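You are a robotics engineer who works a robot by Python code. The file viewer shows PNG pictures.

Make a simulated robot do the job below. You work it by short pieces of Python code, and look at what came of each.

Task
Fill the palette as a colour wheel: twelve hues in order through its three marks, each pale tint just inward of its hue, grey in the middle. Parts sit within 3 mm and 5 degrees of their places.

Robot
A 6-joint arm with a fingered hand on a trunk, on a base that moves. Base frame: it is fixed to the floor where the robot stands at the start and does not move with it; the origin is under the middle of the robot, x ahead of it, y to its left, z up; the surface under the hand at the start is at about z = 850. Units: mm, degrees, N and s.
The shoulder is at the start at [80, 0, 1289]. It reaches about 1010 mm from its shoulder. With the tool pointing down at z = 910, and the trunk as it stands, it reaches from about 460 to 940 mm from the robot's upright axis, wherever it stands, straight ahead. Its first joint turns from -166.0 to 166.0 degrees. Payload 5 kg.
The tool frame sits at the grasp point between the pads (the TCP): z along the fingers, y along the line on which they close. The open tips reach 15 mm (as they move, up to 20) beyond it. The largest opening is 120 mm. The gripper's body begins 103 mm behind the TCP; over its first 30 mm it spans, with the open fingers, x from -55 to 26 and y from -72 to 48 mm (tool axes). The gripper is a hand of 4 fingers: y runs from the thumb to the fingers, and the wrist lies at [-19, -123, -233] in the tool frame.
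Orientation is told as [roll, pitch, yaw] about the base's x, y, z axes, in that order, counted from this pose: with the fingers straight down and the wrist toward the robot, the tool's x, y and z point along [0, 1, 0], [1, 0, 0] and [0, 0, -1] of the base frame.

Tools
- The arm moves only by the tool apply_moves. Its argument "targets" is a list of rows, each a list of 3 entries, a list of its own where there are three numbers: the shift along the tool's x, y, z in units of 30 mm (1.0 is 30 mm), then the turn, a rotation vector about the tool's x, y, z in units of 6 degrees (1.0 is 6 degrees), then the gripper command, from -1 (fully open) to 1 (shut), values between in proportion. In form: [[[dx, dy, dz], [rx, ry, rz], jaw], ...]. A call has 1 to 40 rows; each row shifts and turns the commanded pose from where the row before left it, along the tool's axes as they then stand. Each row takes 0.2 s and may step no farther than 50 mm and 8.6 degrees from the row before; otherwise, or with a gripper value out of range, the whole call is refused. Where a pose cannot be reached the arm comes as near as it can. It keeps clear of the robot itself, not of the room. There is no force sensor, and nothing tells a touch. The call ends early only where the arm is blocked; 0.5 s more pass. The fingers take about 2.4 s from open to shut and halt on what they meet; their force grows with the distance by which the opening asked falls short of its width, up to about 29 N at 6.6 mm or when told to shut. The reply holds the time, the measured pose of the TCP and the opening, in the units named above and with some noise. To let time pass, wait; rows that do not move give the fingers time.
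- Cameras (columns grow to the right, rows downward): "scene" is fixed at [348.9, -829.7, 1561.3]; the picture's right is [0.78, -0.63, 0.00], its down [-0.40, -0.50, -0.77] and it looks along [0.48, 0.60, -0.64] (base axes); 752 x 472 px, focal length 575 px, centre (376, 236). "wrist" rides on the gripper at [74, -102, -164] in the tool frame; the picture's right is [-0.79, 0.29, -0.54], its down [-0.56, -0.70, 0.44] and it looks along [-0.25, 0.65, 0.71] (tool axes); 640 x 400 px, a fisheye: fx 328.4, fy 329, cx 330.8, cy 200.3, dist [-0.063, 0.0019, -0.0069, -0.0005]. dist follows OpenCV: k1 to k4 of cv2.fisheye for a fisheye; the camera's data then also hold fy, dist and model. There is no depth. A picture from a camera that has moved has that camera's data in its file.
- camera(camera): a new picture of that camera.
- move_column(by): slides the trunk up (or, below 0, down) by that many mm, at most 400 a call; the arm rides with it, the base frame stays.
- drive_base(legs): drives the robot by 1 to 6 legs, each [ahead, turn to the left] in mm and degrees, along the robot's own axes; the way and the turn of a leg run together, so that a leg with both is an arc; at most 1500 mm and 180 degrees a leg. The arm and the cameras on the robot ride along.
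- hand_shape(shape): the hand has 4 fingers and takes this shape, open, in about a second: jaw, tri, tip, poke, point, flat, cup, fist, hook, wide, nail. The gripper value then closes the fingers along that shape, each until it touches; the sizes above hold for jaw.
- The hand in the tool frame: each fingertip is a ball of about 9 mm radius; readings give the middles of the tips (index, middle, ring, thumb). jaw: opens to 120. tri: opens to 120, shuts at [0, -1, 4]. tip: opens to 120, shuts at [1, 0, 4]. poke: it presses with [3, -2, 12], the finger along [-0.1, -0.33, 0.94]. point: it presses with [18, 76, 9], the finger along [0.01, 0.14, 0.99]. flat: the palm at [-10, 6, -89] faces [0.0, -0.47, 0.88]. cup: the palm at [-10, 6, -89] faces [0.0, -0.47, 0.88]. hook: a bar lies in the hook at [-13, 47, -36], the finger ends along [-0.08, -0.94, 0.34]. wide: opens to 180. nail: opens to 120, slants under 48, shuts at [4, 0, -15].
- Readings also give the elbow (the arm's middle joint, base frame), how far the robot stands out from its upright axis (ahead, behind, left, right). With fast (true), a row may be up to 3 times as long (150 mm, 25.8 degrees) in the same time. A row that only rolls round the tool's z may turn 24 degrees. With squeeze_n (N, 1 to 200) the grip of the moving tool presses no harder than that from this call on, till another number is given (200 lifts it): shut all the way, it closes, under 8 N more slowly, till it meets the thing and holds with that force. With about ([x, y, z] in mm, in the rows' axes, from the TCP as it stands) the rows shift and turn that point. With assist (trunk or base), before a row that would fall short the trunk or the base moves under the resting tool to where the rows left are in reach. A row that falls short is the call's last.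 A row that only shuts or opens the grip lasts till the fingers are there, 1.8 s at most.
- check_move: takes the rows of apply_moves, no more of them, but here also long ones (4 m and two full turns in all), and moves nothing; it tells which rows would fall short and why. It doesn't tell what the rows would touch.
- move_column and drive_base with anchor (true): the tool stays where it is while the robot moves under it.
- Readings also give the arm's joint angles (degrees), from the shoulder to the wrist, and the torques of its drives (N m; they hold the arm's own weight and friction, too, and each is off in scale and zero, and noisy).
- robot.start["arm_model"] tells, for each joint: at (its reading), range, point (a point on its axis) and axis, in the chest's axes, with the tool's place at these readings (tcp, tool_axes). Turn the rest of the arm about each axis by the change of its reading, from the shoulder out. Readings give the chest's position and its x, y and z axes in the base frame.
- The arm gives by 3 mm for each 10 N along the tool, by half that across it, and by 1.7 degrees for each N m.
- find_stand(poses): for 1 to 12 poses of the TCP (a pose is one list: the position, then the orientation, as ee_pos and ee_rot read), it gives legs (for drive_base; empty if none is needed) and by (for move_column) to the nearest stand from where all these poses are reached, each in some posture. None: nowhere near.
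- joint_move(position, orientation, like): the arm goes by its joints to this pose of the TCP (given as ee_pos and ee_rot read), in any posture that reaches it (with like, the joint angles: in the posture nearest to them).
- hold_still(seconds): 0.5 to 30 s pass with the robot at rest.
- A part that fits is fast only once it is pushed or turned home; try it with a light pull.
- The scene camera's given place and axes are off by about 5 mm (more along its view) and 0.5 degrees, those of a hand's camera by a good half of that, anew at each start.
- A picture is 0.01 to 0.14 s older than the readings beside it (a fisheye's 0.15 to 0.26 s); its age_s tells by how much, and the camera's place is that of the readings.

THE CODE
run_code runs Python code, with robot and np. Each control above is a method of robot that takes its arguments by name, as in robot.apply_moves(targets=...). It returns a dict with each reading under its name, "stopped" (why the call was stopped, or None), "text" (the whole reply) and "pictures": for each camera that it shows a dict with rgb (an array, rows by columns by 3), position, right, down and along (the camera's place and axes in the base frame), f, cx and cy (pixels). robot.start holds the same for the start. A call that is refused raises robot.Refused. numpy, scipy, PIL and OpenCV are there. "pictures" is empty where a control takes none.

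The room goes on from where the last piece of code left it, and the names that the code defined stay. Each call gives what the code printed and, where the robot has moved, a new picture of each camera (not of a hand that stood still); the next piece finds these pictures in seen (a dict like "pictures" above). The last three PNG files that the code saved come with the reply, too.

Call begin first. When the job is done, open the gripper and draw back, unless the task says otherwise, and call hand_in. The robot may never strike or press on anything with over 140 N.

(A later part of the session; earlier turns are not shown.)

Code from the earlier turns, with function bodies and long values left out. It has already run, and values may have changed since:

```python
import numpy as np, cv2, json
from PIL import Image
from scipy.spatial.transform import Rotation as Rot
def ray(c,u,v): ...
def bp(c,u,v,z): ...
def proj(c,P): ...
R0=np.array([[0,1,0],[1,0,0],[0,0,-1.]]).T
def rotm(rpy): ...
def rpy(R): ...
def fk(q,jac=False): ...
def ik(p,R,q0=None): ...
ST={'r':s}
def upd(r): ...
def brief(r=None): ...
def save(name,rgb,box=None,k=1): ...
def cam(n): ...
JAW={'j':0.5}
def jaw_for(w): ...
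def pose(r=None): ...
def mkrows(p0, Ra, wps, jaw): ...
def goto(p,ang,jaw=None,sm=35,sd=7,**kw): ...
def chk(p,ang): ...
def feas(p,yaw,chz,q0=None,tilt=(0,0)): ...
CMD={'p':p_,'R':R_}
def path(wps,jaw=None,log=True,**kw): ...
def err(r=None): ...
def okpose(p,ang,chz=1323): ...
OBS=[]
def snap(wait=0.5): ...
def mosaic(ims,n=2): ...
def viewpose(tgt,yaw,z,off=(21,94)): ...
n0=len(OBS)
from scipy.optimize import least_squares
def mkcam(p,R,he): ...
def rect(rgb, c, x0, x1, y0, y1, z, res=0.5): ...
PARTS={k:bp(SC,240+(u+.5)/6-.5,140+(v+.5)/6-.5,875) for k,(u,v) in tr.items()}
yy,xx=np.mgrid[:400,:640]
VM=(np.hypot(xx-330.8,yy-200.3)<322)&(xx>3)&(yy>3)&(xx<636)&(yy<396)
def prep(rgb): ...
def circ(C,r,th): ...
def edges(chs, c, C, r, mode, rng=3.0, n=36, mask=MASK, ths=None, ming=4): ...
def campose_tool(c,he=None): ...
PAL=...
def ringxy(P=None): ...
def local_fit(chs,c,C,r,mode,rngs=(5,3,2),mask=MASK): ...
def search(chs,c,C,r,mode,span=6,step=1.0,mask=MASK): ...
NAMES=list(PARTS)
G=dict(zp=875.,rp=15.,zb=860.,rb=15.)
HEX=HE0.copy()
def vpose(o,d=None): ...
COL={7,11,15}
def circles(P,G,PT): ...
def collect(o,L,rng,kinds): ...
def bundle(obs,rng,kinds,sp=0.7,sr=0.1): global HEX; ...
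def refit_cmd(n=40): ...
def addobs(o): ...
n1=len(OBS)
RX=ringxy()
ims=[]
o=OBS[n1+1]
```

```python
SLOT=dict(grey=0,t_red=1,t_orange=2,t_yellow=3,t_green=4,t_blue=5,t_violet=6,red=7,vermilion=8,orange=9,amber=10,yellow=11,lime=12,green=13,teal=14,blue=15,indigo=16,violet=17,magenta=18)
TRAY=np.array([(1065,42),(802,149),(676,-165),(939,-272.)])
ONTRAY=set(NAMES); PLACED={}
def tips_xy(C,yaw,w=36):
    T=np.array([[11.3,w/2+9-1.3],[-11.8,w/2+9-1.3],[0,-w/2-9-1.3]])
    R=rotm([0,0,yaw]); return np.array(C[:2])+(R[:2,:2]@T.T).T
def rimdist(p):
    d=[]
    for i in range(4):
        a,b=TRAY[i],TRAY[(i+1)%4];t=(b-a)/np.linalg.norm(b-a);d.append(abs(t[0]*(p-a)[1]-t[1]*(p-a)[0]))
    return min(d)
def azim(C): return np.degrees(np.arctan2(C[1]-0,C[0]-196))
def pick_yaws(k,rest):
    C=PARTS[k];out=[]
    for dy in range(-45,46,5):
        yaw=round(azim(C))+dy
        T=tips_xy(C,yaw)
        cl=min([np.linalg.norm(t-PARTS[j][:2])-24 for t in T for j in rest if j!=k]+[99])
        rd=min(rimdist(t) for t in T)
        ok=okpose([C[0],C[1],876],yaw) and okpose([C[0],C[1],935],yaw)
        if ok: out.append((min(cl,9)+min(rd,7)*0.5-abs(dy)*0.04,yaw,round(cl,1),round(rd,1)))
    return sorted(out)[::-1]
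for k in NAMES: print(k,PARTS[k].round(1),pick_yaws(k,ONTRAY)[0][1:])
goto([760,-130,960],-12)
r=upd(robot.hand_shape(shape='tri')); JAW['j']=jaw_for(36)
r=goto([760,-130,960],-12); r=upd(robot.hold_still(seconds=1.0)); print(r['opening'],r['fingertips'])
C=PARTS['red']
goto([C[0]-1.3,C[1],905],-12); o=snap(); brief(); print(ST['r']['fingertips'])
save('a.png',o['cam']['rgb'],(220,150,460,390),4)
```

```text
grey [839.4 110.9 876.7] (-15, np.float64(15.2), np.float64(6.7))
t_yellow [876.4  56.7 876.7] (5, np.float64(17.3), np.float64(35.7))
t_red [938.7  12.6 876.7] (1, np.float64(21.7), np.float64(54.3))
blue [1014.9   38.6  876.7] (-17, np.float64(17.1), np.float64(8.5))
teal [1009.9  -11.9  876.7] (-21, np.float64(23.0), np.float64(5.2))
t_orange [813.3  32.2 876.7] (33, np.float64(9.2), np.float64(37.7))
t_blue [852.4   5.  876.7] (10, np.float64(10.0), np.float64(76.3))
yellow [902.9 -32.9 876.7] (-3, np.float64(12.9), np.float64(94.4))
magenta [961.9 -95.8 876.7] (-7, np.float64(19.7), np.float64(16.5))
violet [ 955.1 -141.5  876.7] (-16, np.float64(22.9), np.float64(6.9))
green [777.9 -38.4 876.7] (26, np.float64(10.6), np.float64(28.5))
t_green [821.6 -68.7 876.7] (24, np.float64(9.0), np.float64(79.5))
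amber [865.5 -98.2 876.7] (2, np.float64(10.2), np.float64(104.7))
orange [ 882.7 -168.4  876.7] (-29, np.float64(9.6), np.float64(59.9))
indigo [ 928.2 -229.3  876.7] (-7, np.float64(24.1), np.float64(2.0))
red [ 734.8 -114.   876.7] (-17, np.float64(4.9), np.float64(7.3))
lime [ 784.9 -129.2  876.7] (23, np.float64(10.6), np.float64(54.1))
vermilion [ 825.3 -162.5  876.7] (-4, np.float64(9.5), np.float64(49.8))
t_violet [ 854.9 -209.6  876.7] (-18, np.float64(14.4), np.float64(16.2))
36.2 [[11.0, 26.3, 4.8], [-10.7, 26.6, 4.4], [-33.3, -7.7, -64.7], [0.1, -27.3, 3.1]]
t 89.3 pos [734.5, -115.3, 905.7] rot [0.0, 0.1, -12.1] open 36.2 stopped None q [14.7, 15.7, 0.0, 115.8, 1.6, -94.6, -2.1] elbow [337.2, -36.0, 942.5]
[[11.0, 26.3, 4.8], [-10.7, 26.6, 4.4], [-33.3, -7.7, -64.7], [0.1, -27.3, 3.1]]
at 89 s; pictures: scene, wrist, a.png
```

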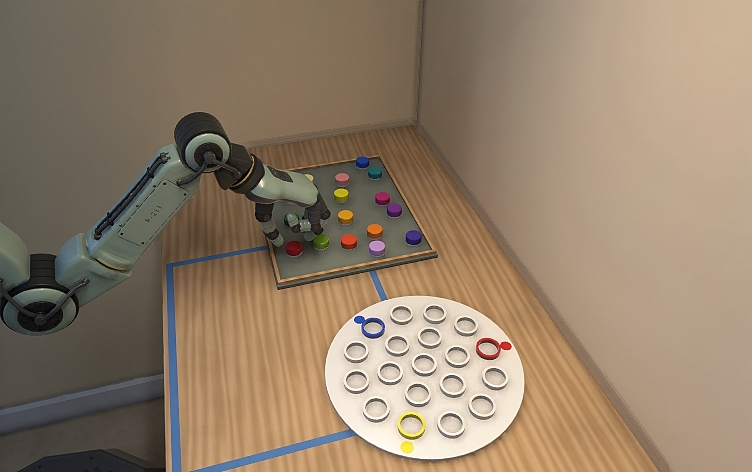

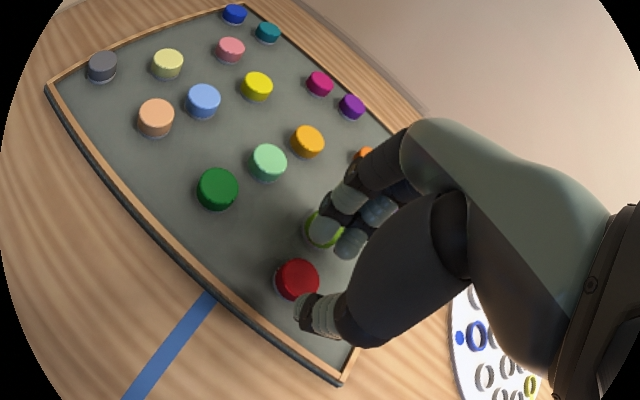

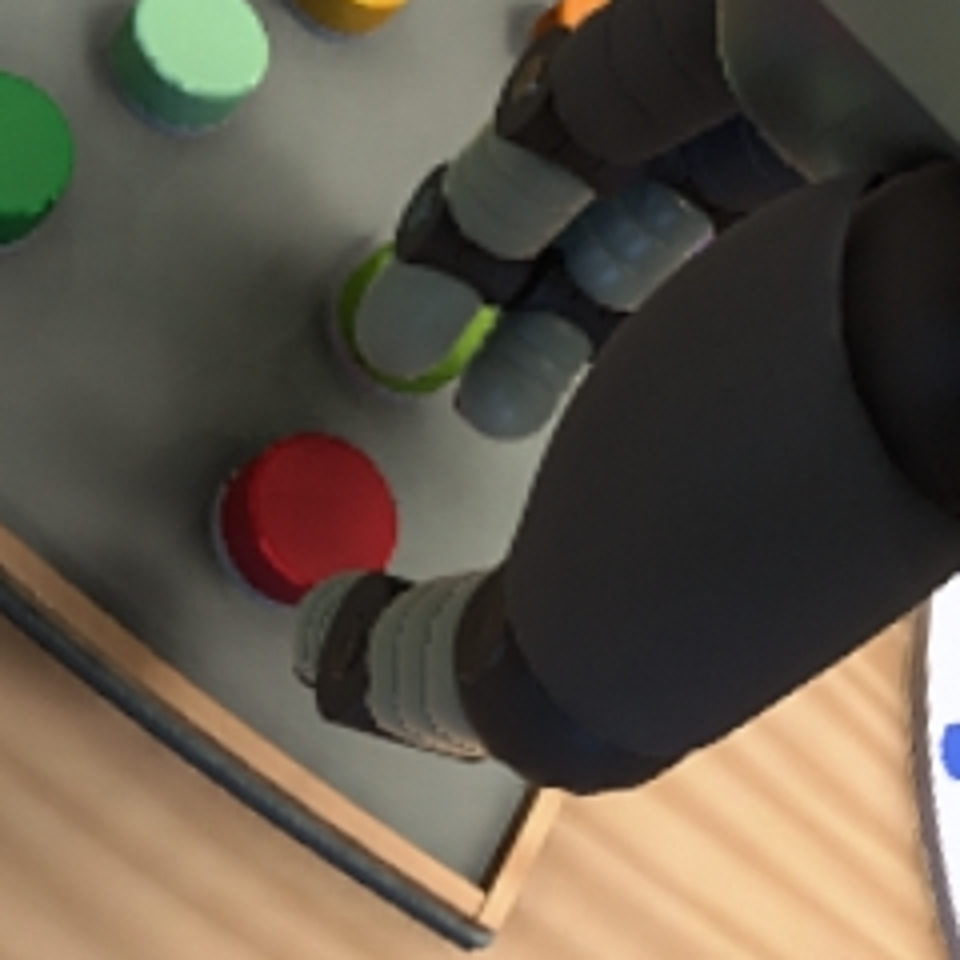

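```python
HM=np.zeros((400,640),np.uint8)
cv2.fillPoly(HM,[np.array([(425,110),(398,124),(345,160),(314,205),(305,232),(315,246),(332,246),(332,260),(348,263),(341,288),(300,289),(290,310),(296,334),(345,352),(385,350),(470,295),(500,360),(545,385),(545,400),(640,400),(640,195),(590,185),(545,158),(450,112)])],1)
MASK=VM&(HM==0)
M2=MASK.copy(); M2[(np.hypot(xx-328,yy-270)<34)]=False   # without the held part
def world_circles(skip=()):
    L={};RX=ringxy()
    for k in ONTRAY:
        if k not in skip: L[('p',k)]=(PARTS[k],G['rp'],'col')
    full={SLOT[k] for k in PLACED}
    for k,C in PLACED.items():
        if k not in skip and C is not None: L[('p',k)]=(C,G['rp'],'col')
    for i,xy in enumerate(RX):
        if i in full or i in skip: continue
        if i in COL: continue
        L[('ri',i)]=(np.r_[xy,PAL['zr']],PAL['rin'],1);L[('ro',i)]=(np.r_[xy,PAL['zr']],PAL['rout'],-1)
        L[('fi',i)]=(np.r_[xy,PAL['zf']],PAL['rfi'],-1);L[('fo',i)]=(np.r_[xy,PAL['zf']],PAL['rfo'],1)
    L[('disc',0)]=(np.r_[PAL['c'],PAL['zf']],PAL['Rd'],'col')
    return L
def prior(o):
    p1,R1=campose_tool(o['cam']);p2,R2=o['meas']
    return (p1+p2)/2,Rot.from_rotvec(Rot.from_matrix(R2@R1.T).as_rotvec()/2).as_matrix()@R1
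def locate(o,skip=(),mask=None,rngs=(2.5,1.5),maxd=400):
    mask=M2 if mask is None else mask
    if 'chs' not in o: o['chs']=prep(o['cam']['rgb'])
    p0,R0_=prior(o);d=np.zeros(6);L=world_circles(skip)
    P=lambda d:(p0+d[:3],Rot.from_rotvec(np.radians(d[3:])).as_matrix()@R0_)
    for rg in rngs:
        c=mkcam(*P(d),HEX);X=[];UV=[];NN=[]
        for key,(C,r,mode) in L.items():
            v=C-c['position']
            if v@c['along']<50 or np.linalg.norm(v)>maxd: continue
            az=np.arctan2(v[1],v[0]); inc=np.hypot(v[0],v[1])/abs(v[2]);ths=None
            if key[0]=='disc': ths=az+np.linspace(-2,2,120)
            if key[0]=='fi': ths=az+np.linspace(-.8,.8,9)
            if key[0]=='fo': ths=az+np.pi+np.linspace(-.8,.8,9)
            if key[0] in('fi','fo') and inc<0.5: continue
            th,uv,nn,g=edges(o['chs'],c,C,r,mode,rg,ths=ths,n=30,mask=mask)
            if len(th)>=5: X.append(circ(C,r,th));UV.append(uv);NN.append(nn)
        if not X: o['T']=P(d);o['sd']=np.ones(3)*.37;o['q']=(0,0);return o['T']
        X,UV,NN=map(np.concatenate,(X,UV,NN))
        raw=lambda d:((proj(mkcam(*P(d),HEX),X)-UV)*NN).sum(1)
        def f(d):
            e=raw(d); return np.r_[np.sign(e)*np.sqrt(np.log1p((e/0.4)**2))*0.6,d[:3]/0.4,d[3:]/0.06]
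        so=least_squares(f,d,diff_step=None,max_nfev=15);d=so.x
    o['T']=P(d);o['dd']=d;o['q']=(len(X),round(float(np.median(np.abs(raw(d)))),2));o['sd']=np.sqrt(np.diag(np.linalg.inv(so.jac.T@so.jac)))[:3]
    return o['T']
def rvdeg(R): return np.degrees(Rot.from_matrix(R).as_rotvec())
def nudge(dp,dr=None,**kw):
    R=CMD['R'] if dr is None else Rot.from_rotvec(np.radians(dr)).as_matrix()@CMD['R']
    return path([(CMD['p']+np.array(dp,float),R,kw.pop('sm',4),kw.pop('sd',2))],log=False,**kw)
HAND=np.array([0,1.3,0.5])   # centre of the part's top in the tool frame
k='red';yaw=-17;Rg=rotm([0,0,yaw]);pg=PARTS[k]-Rg@HAND
goto(pg+[0,0,20],yaw,sm=10)
for it in range(3):
    o=snap(); p,R=locate(o,skip=(k,)); e=pg+[0,0,20]-p
    print('err',e.round(2),rvdeg(Rg@R.T).round(2),'dd',o['dd'].round(2),o['q'],o['sd'].round(2))
    if np.abs(e).max()<0.3: break
    nudge(e,rvdeg(Rg@R.T))
nudge([0,0,-14])
o=snap(); p,R=locate(o,skip=(k,)); print('part in tool',(R.T@(PARTS[k]-p)).round(2),o['q'])
save('a.png',o['cam']['rgb'],(270,200,390,340),7)
```

```text
err [-0.24  0.14  0.14] [-0.11 -0.15 -0.15] dd [ 0.08  0.46 -0.33  0.04  0.06 -0.02] (366, 0.15) [0.15 0.11 0.2 ]
part in tool [-1.14  1.33  7.31] (362, 0.18)
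at 92 s; pictures: scene, wrist, a.png
```

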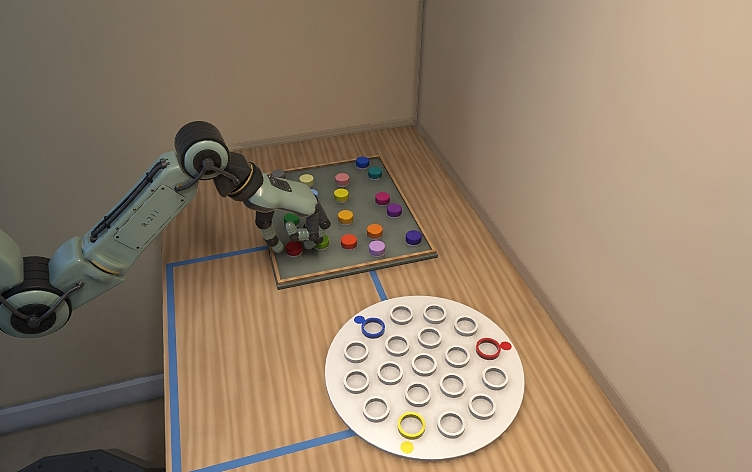

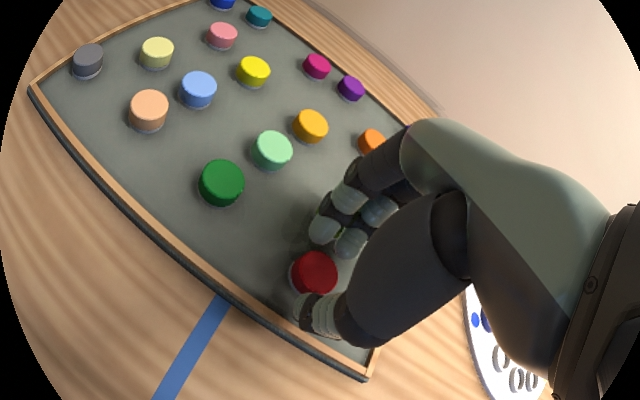

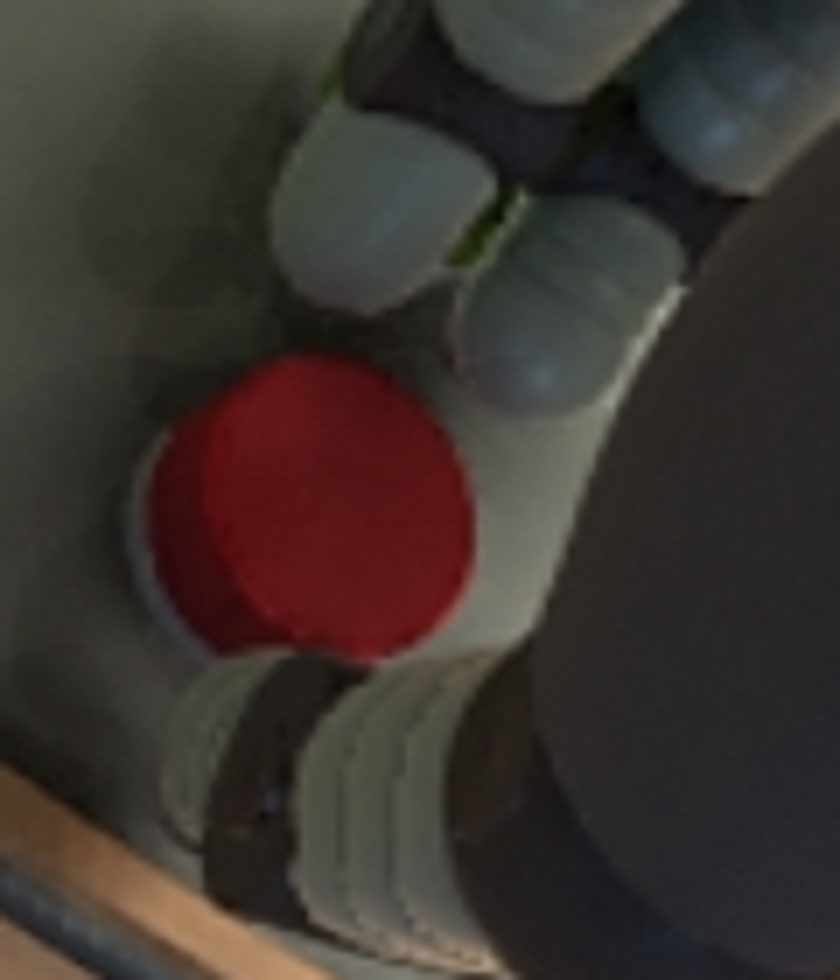

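```python
def servo(pg,Rg,skip,tol=0.35,n=5,verbose=True):
    for it in range(n):
        o=snap(); p,R=locate(o,skip=skip); e=pg-p
        if verbose: print('  err',e.round(2),rvdeg(Rg@R.T).round(2),o['q'])
        if np.abs(e).max()<tol or it==n-1: break
        nudge(e)
    return o
o=servo(pg,Rg,(k,))
o_pre=o
r=upd(robot.apply_moves(targets=[[[0,0,0],[0,0,0],1]]*2,squeeze_n=6)); JAW['j']=1
print(r['time'],r['opening'],r['fingertips'])
o=snap(); print(ST['r']['opening'],ST['r']['fingertips']); p,R=locate(o,skip=(k,)); print('part in tool',(R.T@(PARTS[k]-p)).round(2),o['q'])
o_g=o
save('a.png',np.hstack([o_pre['cam']['rgb'][200:340,270:390],o['cam']['rgb'][200:340,270:390]]),k=6)
```

```text
err [-0.34 -1.07 -6.85] [-0.14 -0.09 -0.23] (366, 0.17)
  err [ 1.75  1.29 -0.76] [-0.11 -0.07 -0.19] (359, 0.18)
  err [-0.75 -0.09 -0.34] [0.09 0.27 0.04] (361, 0.18)
  err [ 0.3  -0.17 -0.34] [0.11 0.38 0.07] (363, 0.17)
96.8 24.6 [[10.3, 21.4, 5.2], [-11.5, 20.0, 3.9], [-32.8, -8.3, -70.2], [-0.3, -21.3, 2.2]]
24.3 [[11.5, 21.0, 4.7], [-11.5, 20.0, 3.9], [-33.0, -7.3, -73.6], [-0.3, -21.3, 2.2]]
part in tool [-0.59  1.63 -1.28] (358, 0.17)
at 97 s; pictures: scene, wrist, a.png
```

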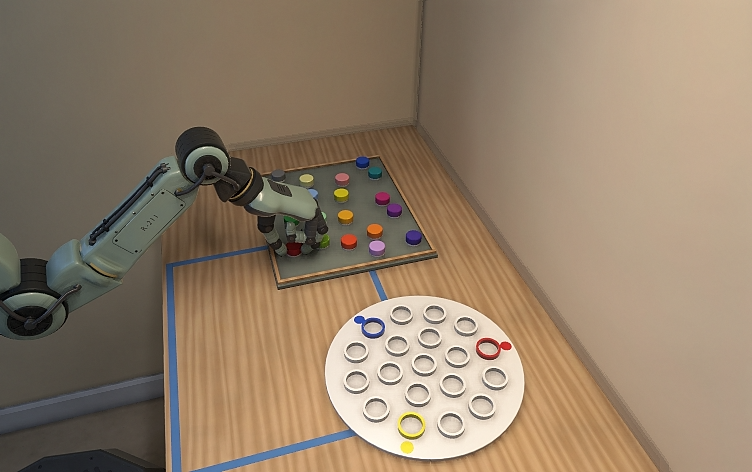

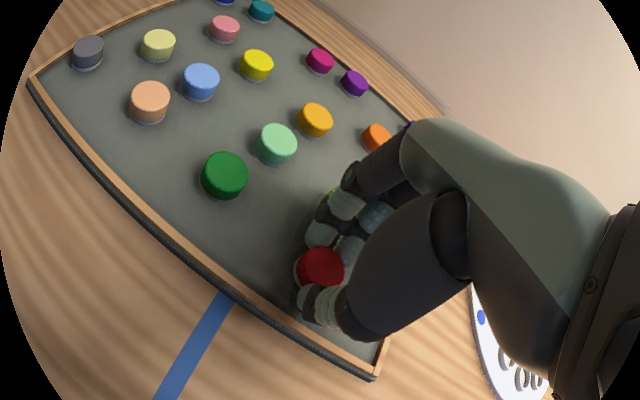

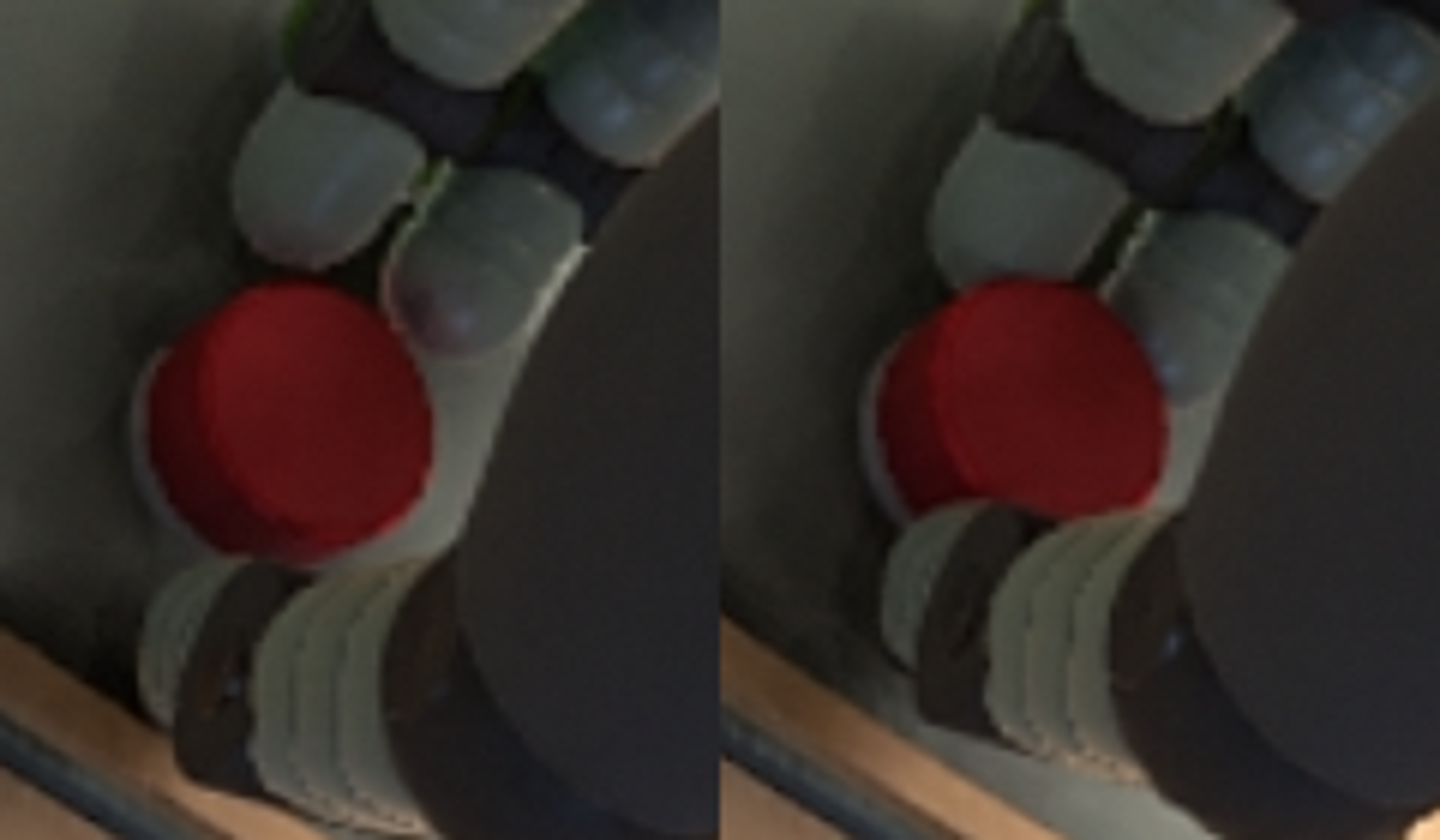

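```python
print(err(), ST['r']['chest position'])
def fit_lower(z0,r0,mode,keys,obs,rng=1.5):
    x=np.array([z0,r0],float)
    for it in range(3):
        D=[]
        for o in obs:
            c=mkcam(*vpose(o),HEX)
            for k_ in keys:
                C=PARTS[k_];v=C-c['position']
                if np.linalg.norm(v)>330 or np.hypot(*v[:2])/abs(v[2])<0.5: continue
                az=np.arctan2(v[1],v[0])
                th,uv,nn,g=edges(o['chs'],c,C+[0,0,x[0]],x[1],mode,rng,ths=az+np.pi+np.linspace(-1.25,1.25,15),mask=MASK)
                if len(th)>5: D.append((c,C,th,uv,nn))
        f=lambda x:np.concatenate([((proj(c,circ(C+[0,0,x[0]],x[1],th))-uv)*nn).sum(1) for c,C,th,uv,nn in D])
        so=least_squares(f,x,loss='cauchy',f_scale=.3);x=so.x
    return x.round(2),len(so.fun),np.median(np.abs(so.fun)).round(2)
TO=OBS[:n0]+OBS[n1:]
print(fit_lower(-12,15,'col',['red','green','vermilion','orange','magenta','violet','blue','teal','lime','indigo'],TO))
print(fit_lower(-16,15,1,['red','green','vermilion','orange','magenta','violet','blue','teal','lime','indigo'],TO,1.2))
# silhouette radius from the side lines
res=[]
for o in TO:
    c=mkcam(*vpose(o),HEX)
    for k_ in NAMES:
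        C=PARTS[k_];v=C-c['position']
        if np.linalg.norm(v)>300 or np.hypot(*v[:2])/abs(v[2])<0.7: continue
        az=np.arctan2(v[1],v[0]);rr=[]
        for dz in (-4,-6,-8):
            th,uv,nn,g=edges(o['chs'],c,C+[0,0,dz],15,'col',1.5,ths=az+np.array([-1,1])*(np.pi/2+15/np.hypot(*v[:2])),mask=MASK)
            if len(th)==2:
                a=proj(c,circ(C+[0,0,dz],15,th));b=proj(c,circ(C+[0,0,dz],16,th))
                rr.append(15+np.mean(((uv-a)*nn).sum(1)/((b-a)*nn).sum(1)))
        if rr: res.append(np.mean(rr))
print('side radius',np.median(res),np.std(res),len(res))
nudge([0,0,8]); nudge([0,0,50],sm=12)
o_l=snap(); brief(); print(ST['r']['fingertips'])
save('a.png',np.hstack([o_g['cam']['rgb'][220:320,280:370],o_l['cam']['rgb'][220:320,280:370]]),k=8)
```

```text
[-0.89  0.76  0.15  0.07 -0.12  0.1 ] [116.7, -0.5, 1322.9]
(array([-11.99,  14.77]), 427, np.float64(0.19))
(array([-17.1 ,  14.26]), 145, np.float64(0.24))
side radius 14.851582499728197 0.3643077585054951 11
t 100.0 pos [733.7, -113.5, 933.3] rot [0.1, -0.1, -16.9] open 24.3 stopped None q [13.1, 18.0, 0.0, 118.3, -2.3, -99.3, 2.7] elbow [355.6, -35.6, 946.4]
[[11.5, 21.0, 4.7], [-11.5, 20.0, 3.9], [-33.3, -5.0, -78.6], [-0.3, -21.3, 2.2]]
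at 100 s; pictures: scene, wrist, a.png
```

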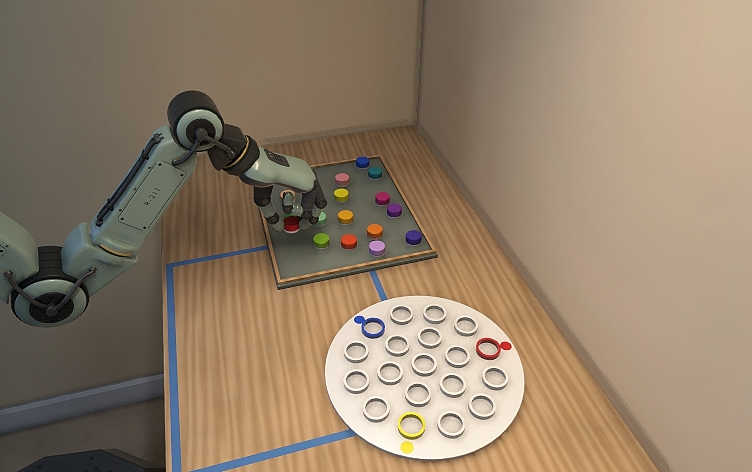

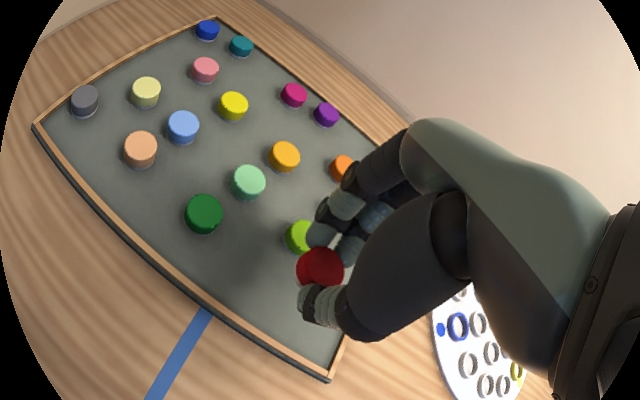

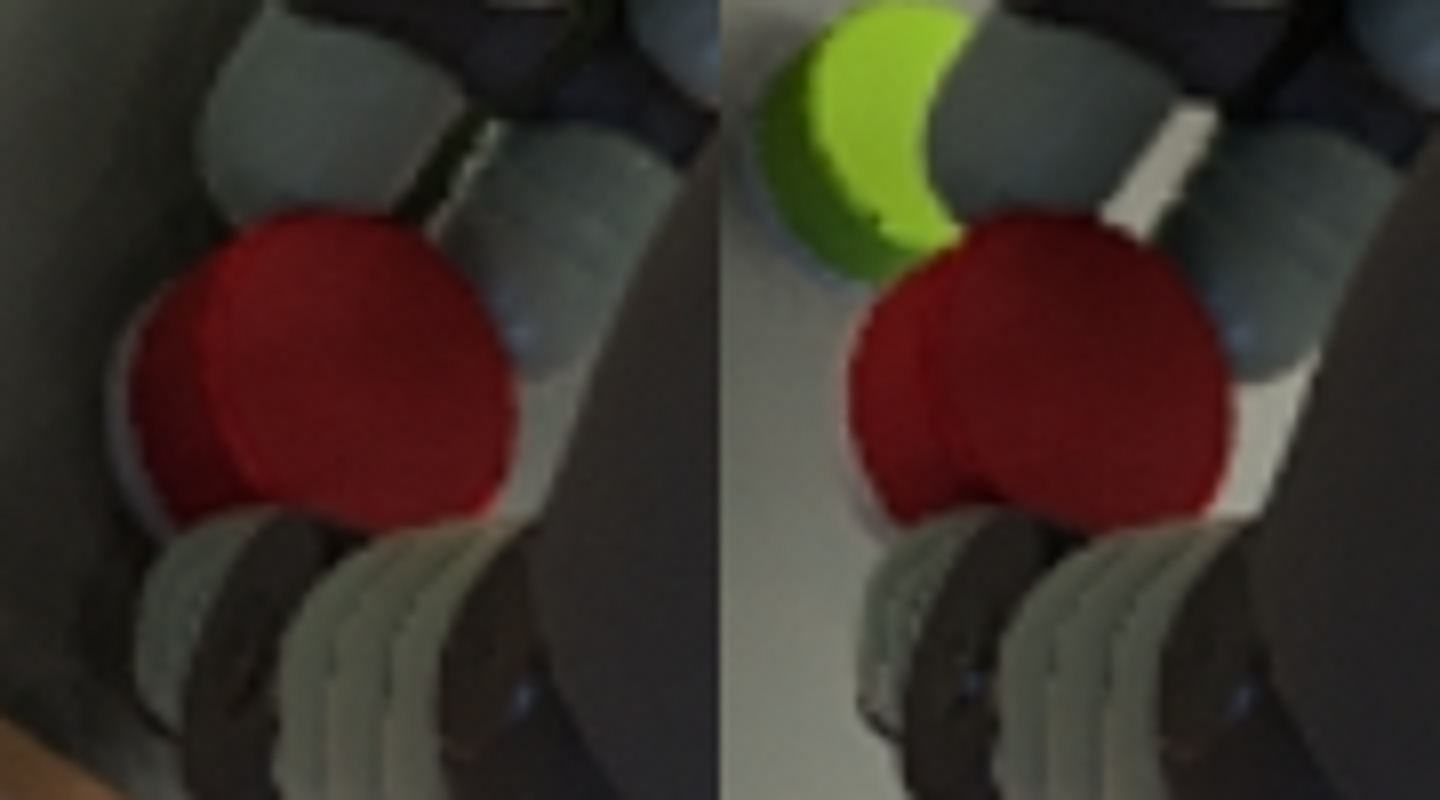

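```python
MH=np.ones((400,640),np.uint8)
cv2.fillPoly(MH,[np.array([(290,310),(298,285),(304,280.5),(316,280),(326,283),(346,281),(349,268),(360,245),(380,215),(380,345),(290,345)]).astype(np.int32)],0)
MH=MH>0
def held(o,h0,tilt0=(0,0),sz=0.05,st=0.05,rngs=(2.5,1.5),draw=False):
    # h: centre of the part's top in the tool frame; returns h, tilt (deg, about tool x,y)
    if 'chs' not in o: o['chs']=prep(o['cam']['rgb'])
    def camof(x):
        Rp=Rot.from_rotvec(np.radians([x[3],x[4],0])).as_matrix()@R0.T   # part axes (z up) in the tool frame
        return mkcam(-Rp.T@x[:3],Rp.T,HEX)
    x0=np.r_[h0,tilt0];x=x0.copy()
    for rg in rngs:
        c=camof(x);az=np.arctan2(-c['position'][1],-c['position'][0]);X=[];UV=[];NN=[];W=[]
        for z,r,ths,w_ in [(0,G['rp'],az+np.linspace(-1.65,1.65,34),1),(-12,14.77,az+np.pi+np.linspace(-1.35,1.35,24),1)]:
            th,uv,nn,g=edges(o['chs'],c,[0,0,z],r,'col',rg,ths=ths,mask=MH,ming=2.5)
            X.append(circ([0,0,z],r,th));UV.append(uv);NN.append(nn);W.append(np.full(len(th),w_))
        n1_,n2_=len(X[0]),len(X[1])
        X,UV,NN,W=map(np.concatenate,(X,UV,NN,W))
        raw=lambda x:((proj(camof(x),X)-UV)*NN).sum(1)
        def f(x):
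            e=raw(x);return np.r_[np.sign(e)*np.sqrt(np.log1p((e/0.4)**2))*0.8*W,(x[:2]-x0[:2])/3,(x[2]-x0[2])/sz,(x[3:]-x0[3:])/st]
        so=least_squares(f,x,max_nfev=20);x=so.x
    o['hq']=(n1_,n2_,round(float(np.median(np.abs(raw(x)))),2)) if len(X) else (0,0,9)
    if draw:
        im=np.array(Image.fromarray(o['cam']['rgb']).crop((280,220,370,320)).resize((540,600),Image.BICUBIC))
        im=(255*(im/255.)**0.7).astype(np.uint8)
        for uv in UV: cv2.circle(im,(int((uv[0]+.5-280)*6),int((uv[1]+.5-220)*6)),2,(0,255,255),-1)
        for z,r in [(0,14.72),(-12,14.77),(-16,14.8)]:
            for uv in proj(camof(x),circ([0,0,z],r,np.linspace(0,6.28,70))): cv2.circle(im,(int((uv[0]+.5-280)*6),int((uv[1]+.5-220)*6)),1,(255,255,255),-1)
        o['him']=im
    return x[:3],x[3:]
p,R=o_g['T'];h0=R.T@(PARTS[k]-p)
for oo in (o_g,o_l):
    print(held(oo,h0,draw=True),oo['hq'],held(oo,h0,st=3))
ONTRAY.discard(k)
h,_=held(o_l,h0)
RX=ringxy();yawp=-40;Rp_=rotm([0,0,yawp])
def tcp_for(slot,zb,Rg,h,off=(0,0)):  # part's bottom centre zb above the ring top
    return np.r_[RX[slot]+np.array(off),PAL['zr']+zb+16]-Rg@h
goto(tcp_for(7,50,Rp_,h),yawp); goto(tcp_for(7,8,Rp_,h),yawp,sm=10)
prev=None
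for dp in [None,[0,0,0],[0,0,0],[0.5,0,0],[0.5,0,0],[-0.5,0,0],[-0.5,0,0],[0,.5,0],[0,.5,0],[0,-.5,0],[0,-.5,0],[0,0,-1],[0,0,-1],[0,0,1],[0,0,1]]:
    if dp is not None: nudge(dp)
    for rep in range(2):
        o=snap(); p,R=locate(o,skip=(7,))
        print(dp,ST['r']['time'],'true-cmd',(p-CMD['p']).round(2),rvdeg(R@CMD['R'].T).round(2),o['q'],'meas',err()[:3],ST['r']['joint angles'])
print(held(o,h0,draw=True),o['hq'],held(o,h0,st=3),o['sd'])
held(o_g,h0,draw=True);held(o_l,h0,draw=True)
save('a.png',np.hstack([o_g['him'],o_l['him'],o['him']]))
```

```text
(array([-0.24561409,  1.81170248, -1.27807223]), array([ 0.00067465, -0.00082298])) (28, 12, 0.24) (array([-0.10512803,  1.86092043, -1.27786593]), array([ 0.71815098, -1.17215551]))
(array([-0.1994372 ,  1.58894998, -1.27598207]), array([ 0.00078183, -0.00113171])) (27, 13, 0.2) (array([ 0.00947877,  1.73700168, -1.27597823]), array([ 1.20976668, -1.49747689]))
None 105.8 true-cmd [-0.55  0.76 -0.36] [0.14 0.09 0.11] (344, 0.14) meas [-1.75  1.57 -0.49] [38.6, 53.1, 0.0, 45.7, -0.8, -61.9, 1.5]
None 106.3 true-cmd [-0.55  0.76 -0.27] [0.14 0.09 0.1 ] (345, 0.14) meas [-1.65  1.57 -0.49] [38.6, 53.1, 0.0, 45.7, -0.8, -61.9, 1.5]
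[0, 0, 0] 107.2 true-cmd [-0.59  0.77 -0.27] [0.15 0.09 0.11] (328, 0.15) meas [-1.75  1.57 -0.49] [38.6, 53.1, 0.0, 45.7, -0.8, -61.9, 1.5]
[0, 0, 0] 107.8 true-cmd [-0.56  0.78 -0.24] [0.14 0.09 0.1 ] (345, 0.14) meas [-1.65  1.57 -0.49] [38.6, 53.1, 0.0, 45.7, -0.8, -61.9, 1.5]
[0, 0, 0] 108.5 true-cmd [-0.58  0.78 -0.25] [0.15 0.09 0.11] (328, 0.15) meas [-1.65  1.57 -0.49] [38.6, 53.1, 0.0, 45.7, -0.8, -61.9, 1.5]
[0, 0, 0] 109.0 true-cmd [-0.58  0.79 -0.25] [0.15 0.08 0.11] (321, 0.16) meas [-1.65  1.57 -0.49] [38.6, 53.1, 0.0, 45.7, -0.8, -61.9, 1.5]
[0.5, 0, 0] 110.1 true-cmd [-0.22  0.02  0.52] [0.13 0.06 0.13] (348, 0.14) meas [-0.25 -0.43  0.71] [38.6, 53.4, 0.0, 45.2, -0.8, -61.7, 1.5]
[0.5, 0, 0] 110.6 true-cmd [-0.22  0.01  0.42] [0.14 0.06 0.12] (349, 0.13) meas [-0.25 -0.43  0.71] [38.6, 53.4, 0.0, 45.2, -0.8, -61.7, 1.5]
[0.5, 0, 0] 111.5 true-cmd [-0.02  0.59  0.09] [0.1  0.07 0.11] (342, 0.14) meas [-0.25  0.17 -0.19] [38.5, 53.5, 0.0, 45.1, -0.9, -61.6, 1.6]
[0.5, 0, 0] 112.0 true-cmd [-0.02  0.61  0.02] [0.11 0.06 0.12] (324, 0.14) meas [-0.25  0.27 -0.19] [38.5, 53.5, 0.0, 45.1, -0.9, -61.6, 1.6]
[-0.5, 0, 0] 113.0 true-cmd [ 0.56  0.46 -0.2 ] [0.11 0.06 0.11] (340, 0.13) meas [ 0.35  0.07 -0.49] [38.5, 53.5, 0.0, 45.0, -0.9, -61.5, 1.6]
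[-0.5, 0, 0] 113.5 true-cmd [ 0.56  0.46 -0.25] [0.11 0.06 0.12] (322, 0.13) meas [ 0.35  0.07 -0.59] [38.5, 53.5, 0.0, 45.0, -0.9, -61.5, 1.6]
[-0.5, 0, 0] 114.2 true-cmd [ 1.03  0.49 -0.26] [0.11 0.07 0.11] (341, 0.14) meas [ 0.85  0.07 -0.59] [38.5, 53.5, 0.0, 45.0, -0.9, -61.5, 1.6]
[-0.5, 0, 0] 114.7 true-cmd [ 1.04  0.49 -0.23] [0.1  0.07 0.11] (340, 0.14) meas [ 0.85  0.07 -0.59] [38.5, 53.5, 0.0, 45.0, -0.9, -61.5, 1.6]
[0, 0.5, 0] 115.8 true-cmd [-0.33  0.31  0.44] [0.08 0.03 0.11] (345, 0.15) meas [-0.05  0.67  0.21] [38.6, 53.2, 0.0, 45.7, -0.8, -62.0, 1.5]
[0, 0.5, 0] 116.3 true-cmd [-0.3   0.24  0.62] [0.08 0.03 0.11] (344, 0.14) meas [-0.05  0.67  0.31] [38.6, 53.2, 0.0, 45.7, -0.8, -62.0, 1.5]
[0, 0.5, 0] 117.5 true-cmd [-0.21  0.84  0.2 ] [0.11 0.05 0.12] (344, 0.14) meas [-0.25  1.67 -0.29] [38.5, 53.0, 0.0, 45.9, -0.9, -62.1, 1.6]
[0, 0.5, 0] 118.0 true-cmd [-0.2   0.83  0.17] [0.1  0.05 0.13] (321, 0.15) meas [-0.25  1.67 -0.29] [38.5, 53.0, 0.0, 45.9, -0.9, -62.1, 1.6]
[0, -0.5, 0] 118.7 true-cmd [-0.23  1.34  0.17] [0.11 0.05 0.12] (340, 0.12) meas [-0.25  2.17 -0.29] [38.5, 53.0, 0.0, 45.9, -0.9, -62.1, 1.6]
[0, -0.5, 0] 119.2 true-cmd [-0.22  1.35  0.17] [0.1  0.05 0.12] (346, 0.13) meas [-0.25  2.17 -0.29] [38.5, 53.0, 0.0, 45.9, -0.9, -62.1, 1.6]
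[0, -0.5, 0] 120.1 true-cmd [-0.05  0.37 -0.05] [0.11 0.04 0.13] (346, 0.15) meas [ 0.25 -0.13  2.01] [38.6, 53.3, 0.0, 45.3, -0.8, -61.7, 1.5]
[0, -0.5, 0] 120.6 true-cmd [-0.03  0.34 -0.08] [0.11 0.04 0.12] (347, 0.13) meas [ 0.25 -0.13  1.91] [38.6, 53.3, 0.0, 45.3, -0.8, -61.7, 1.5]
[0, 0, -1] 121.7 true-cmd [-0.23 -0.3   0.16] [0.12 0.05 0.12] (339, 0.13) meas [ 0.15 -0.93 -0.39] [38.6, 53.3, 0.0, 45.1, -0.8, -61.6, 1.4]
[0, 0, -1] 122.2 true-cmd [-0.29 -0.36  0.11] [0.12 0.05 0.12] (329, 0.14) meas [ 0.05 -0.93 -0.49] [38.6, 53.3, 0.0, 45.1, -0.8, -61.6, 1.4]
[0, 0, -1] 123.2 true-cmd [-0.17 -0.44 -0.06] [0.1  0.06 0.11] (348, 0.14) meas [-0.65  0.77 -0.29] [38.6, 53.4, 0.0, 44.9, -0.8, -61.3, 1.4]
[0, 0, -1] 123.7 true-cmd [-0.24 -0.42 -0.17] [0.11 0.06 0.11] (340, 0.14) meas [-0.75  0.77 -0.29] [38.6, 53.4, 0.0, 44.9, -0.8, -61.3, 1.4]
[0, 0, 1] 124.7 true-cmd [-0.08 -0.6  -0.54] [0.08 0.06 0.12] (350, 0.12) meas [-0.25 -1.33 -0.79] [38.6, 53.4, 0.0, 44.9, -0.8, -61.4, 1.4]
[0, 0, 1] 125.2 true-cmd [-0.09 -0.61 -0.56] [0.08 0.05 0.12] (349, 0.12) meas [-0.25 -1.33 -0.79] [38.6, 53.4, 0.0, 44.9, -0.8, -61.4, 1.4]
[0, 0, 1] 126.4 true-cmd [-0.75 -0.23 -0.27] [0.13 0.05 0.12] (343, 0.14) meas [-0.15 -0.93 -0.49] [38.6, 53.2, 0.0, 45.5, -0.8, -61.8, 1.4]
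[0, 0, 1] 126.9 true-cmd [-0.71 -0.25 -0.13] [0.13 0.05 0.13] (342, 0.13) meas [-0.15 -0.93 -0.49] [38.6, 53.3, 0.0, 45.5, -0.8, -61.8, 1.4]
(array([-0.0439579 ,  1.11117888, -1.2754295 ]), array([ 2.93515555e-04, -8.36872818e-05])) (27, 13, 0.23) (array([-0.04512083,  1.15499047, -1.2756737 ]), array([0.2538777 , 0.15977477])) [0.05779272 0.06437992 0.13230757]
at 127 s; pictures: scene, wrist, a.png
```

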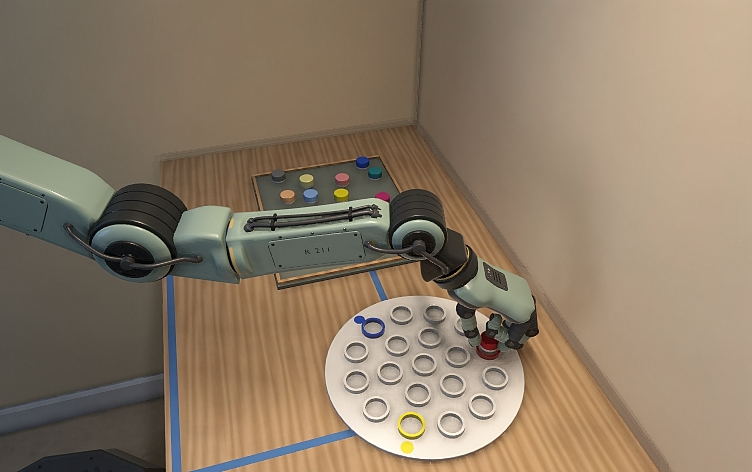

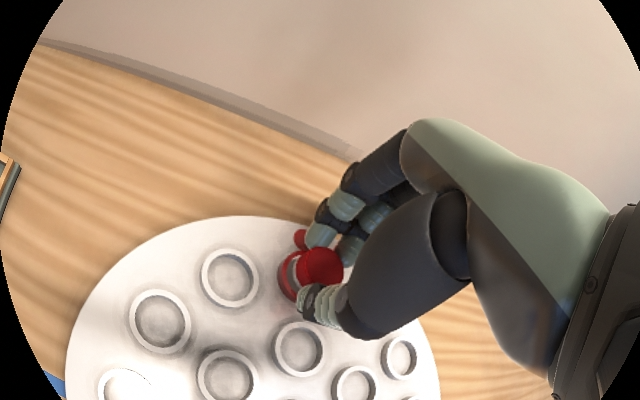

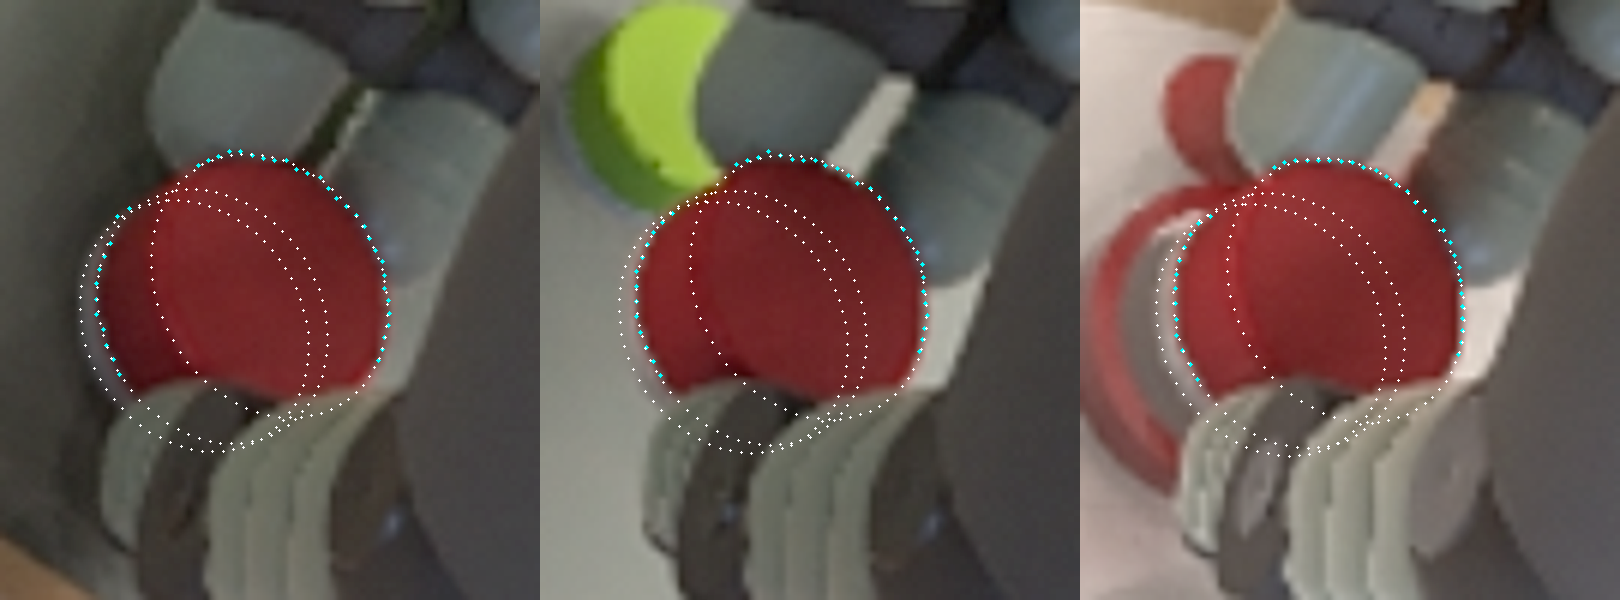

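```python
def state(slot,h0,st=0.05,wait=0.5,tag=''):
    o=snap(wait);p,R=locate(o,skip=(slot,));h,t=held(o,h0,st=st,draw=True);h2,t2=held(o,h0,st=4)
    top=p+R@h; bot=p+R@(h+[0,0,16])
    e=bot-np.r_[RX[slot],PAL['zr']]
    print(f"  {tag} e={e.round(2)} h={h.round(2)} tilt={t2.round(1)} lag={(p-CMD['p']).round(2)} q={o['q']}{o['hq']} op={ST['r']['opening']}")
    o['e']=e;o['h']=h;o['tilt']=t2
    return o
slot=7;LOG=[]
o=state(slot,h0)
for it in range(6):
    e=o['e']
    if it>0 and np.hypot(*e[:2])<0.25 and abs(e[2]-1.2)<0.6: break
    nudge([-e[0],-e[1],1.2-e[2]]); o=state(slot,h0)
LOG.append(o)
nudge([0,0,-2.5]); o=state(slot,h0,tag='down');LOG.append(o)
save('a.png',np.hstack([x['him'] for x in LOG]))
```

```text
e=[-1.01  0.21  7.88] h=[-0.06  1.1  -1.28] tilt=[0.4 0.2] lag=[-0.71 -0.25 -0.12] q=(340, 0.14)(27, 12, 0.2) op=21.5
   e=[-0.05  0.42  1.15] h=[-0.11  1.13 -1.28] tilt=[ 1.3 -0.4] lag=[-0.76  0.25 -0.17] q=(328, 0.15)(27, 13, 0.19) op=21.5
   e=[-0.14  0.51  1.06] h=[-0.1   1.13 -1.27] tilt=[ 1.6 -0. ] lag=[-0.9   0.74 -0.32] q=(343, 0.14)(26, 13, 0.19) op=22.0
   e=[ 0.86 -0.24  1.87] h=[ 0.01  1.24 -1.27] tilt=[ 1.7 -0.6] lag=[-0.21  0.49  0.36] q=(346, 0.15)(28, 12, 0.24) op=23.8
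   e=[0.25 0.27 1.43] h=[ 0.02  1.25 -1.27] tilt=[ 1.5 -1.1] lag=[0.05 0.74 0.59] q=(318, 0.15)(28, 12, 0.23) op=23.8
   e=[0.25 0.24 1.61] h=[ 0.01  1.25 -1.27] tilt=[ 1.5 -1. ] lag=[0.31 0.99 1.  ] q=(345, 0.14)(28, 12, 0.24) op=23.7
   e=[ 0.14 -0.1   0.2 ] h=[-0.18  1.2  -1.28] tilt=[ 1.  -0.4] lag=[ 0.6   1.02 -0.  ] q=(327, 0.14)(26, 13, 0.22) op=22.9
  down e=[ 0.19 -0.19 -1.72] h=[-0.2   1.19 -1.27] tilt=[ 1.5 -0.8] lag=[0.66 0.94 0.57] q=(344, 0.14)(27, 12, 0.2) op=22.9
at 134 s; pictures: scene, wrist, a.png
```

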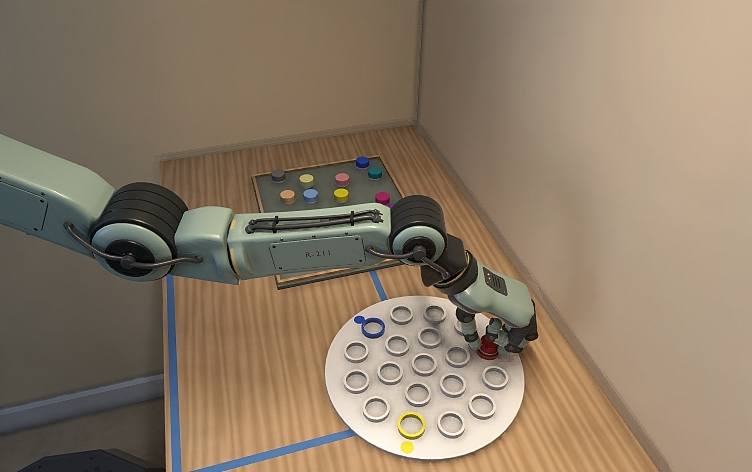

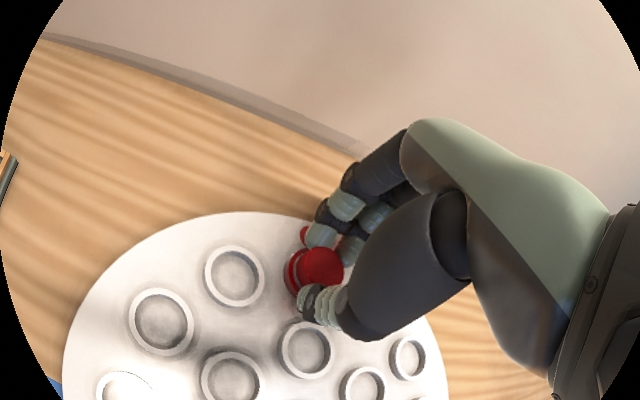

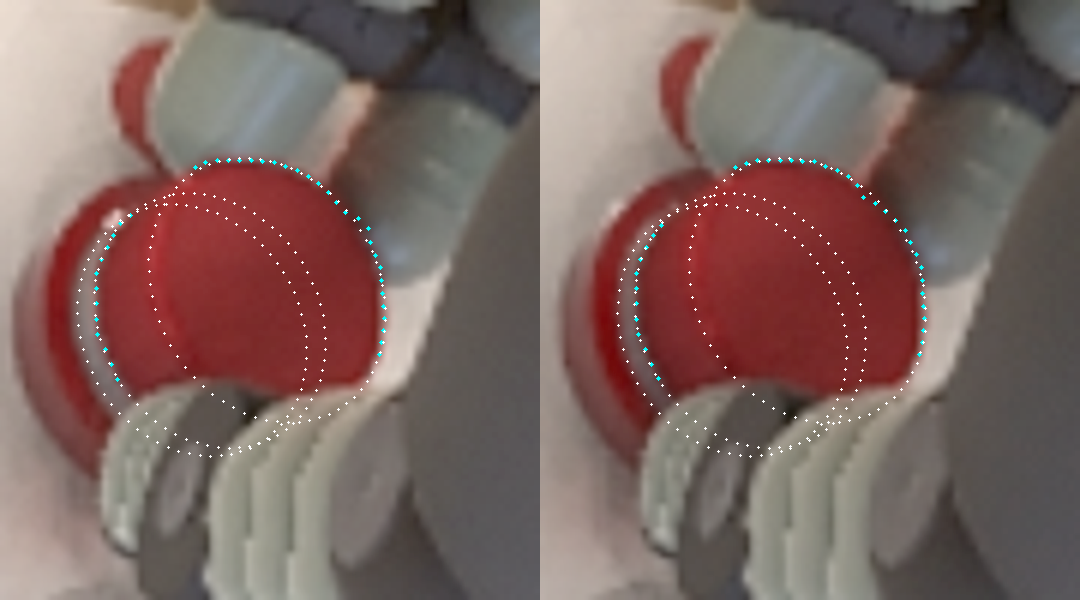

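```python
def overlay(o,slot,box=(270,225,350,305),k=10,marks=True):
    im=np.array(Image.fromarray(o['cam']['rgb']).crop(box).resize(((box[2]-box[0])*k,(box[3]-box[1])*k),Image.BICUBIC))
    im=(255*(im/255.)**0.75).astype(np.uint8)
    c=mkcam(*o['T'],HEX)
    if marks:
      for z,r,col in [(PAL['zr'],15.3,(0,255,0)),(PAL['zr'],19,(0,255,0)),(PAL['zf'],19,(0,0,255))]:
        for uv in proj(c,circ(np.r_[RX[slot],z],r,np.linspace(0,6.28,50))): cv2.circle(im,(int((uv[0]+.5-box[0])*k),int((uv[1]+.5-box[1])*k)),1,col,-1)
    return im
save('a.png',np.hstack([overlay(x,7) for x in LOG]))
sc=cam('scene');save('b.png',sc['rgb'],(455,315,535,375),12)
```

```text
at 134 s; pictures: a.png, b.png
```

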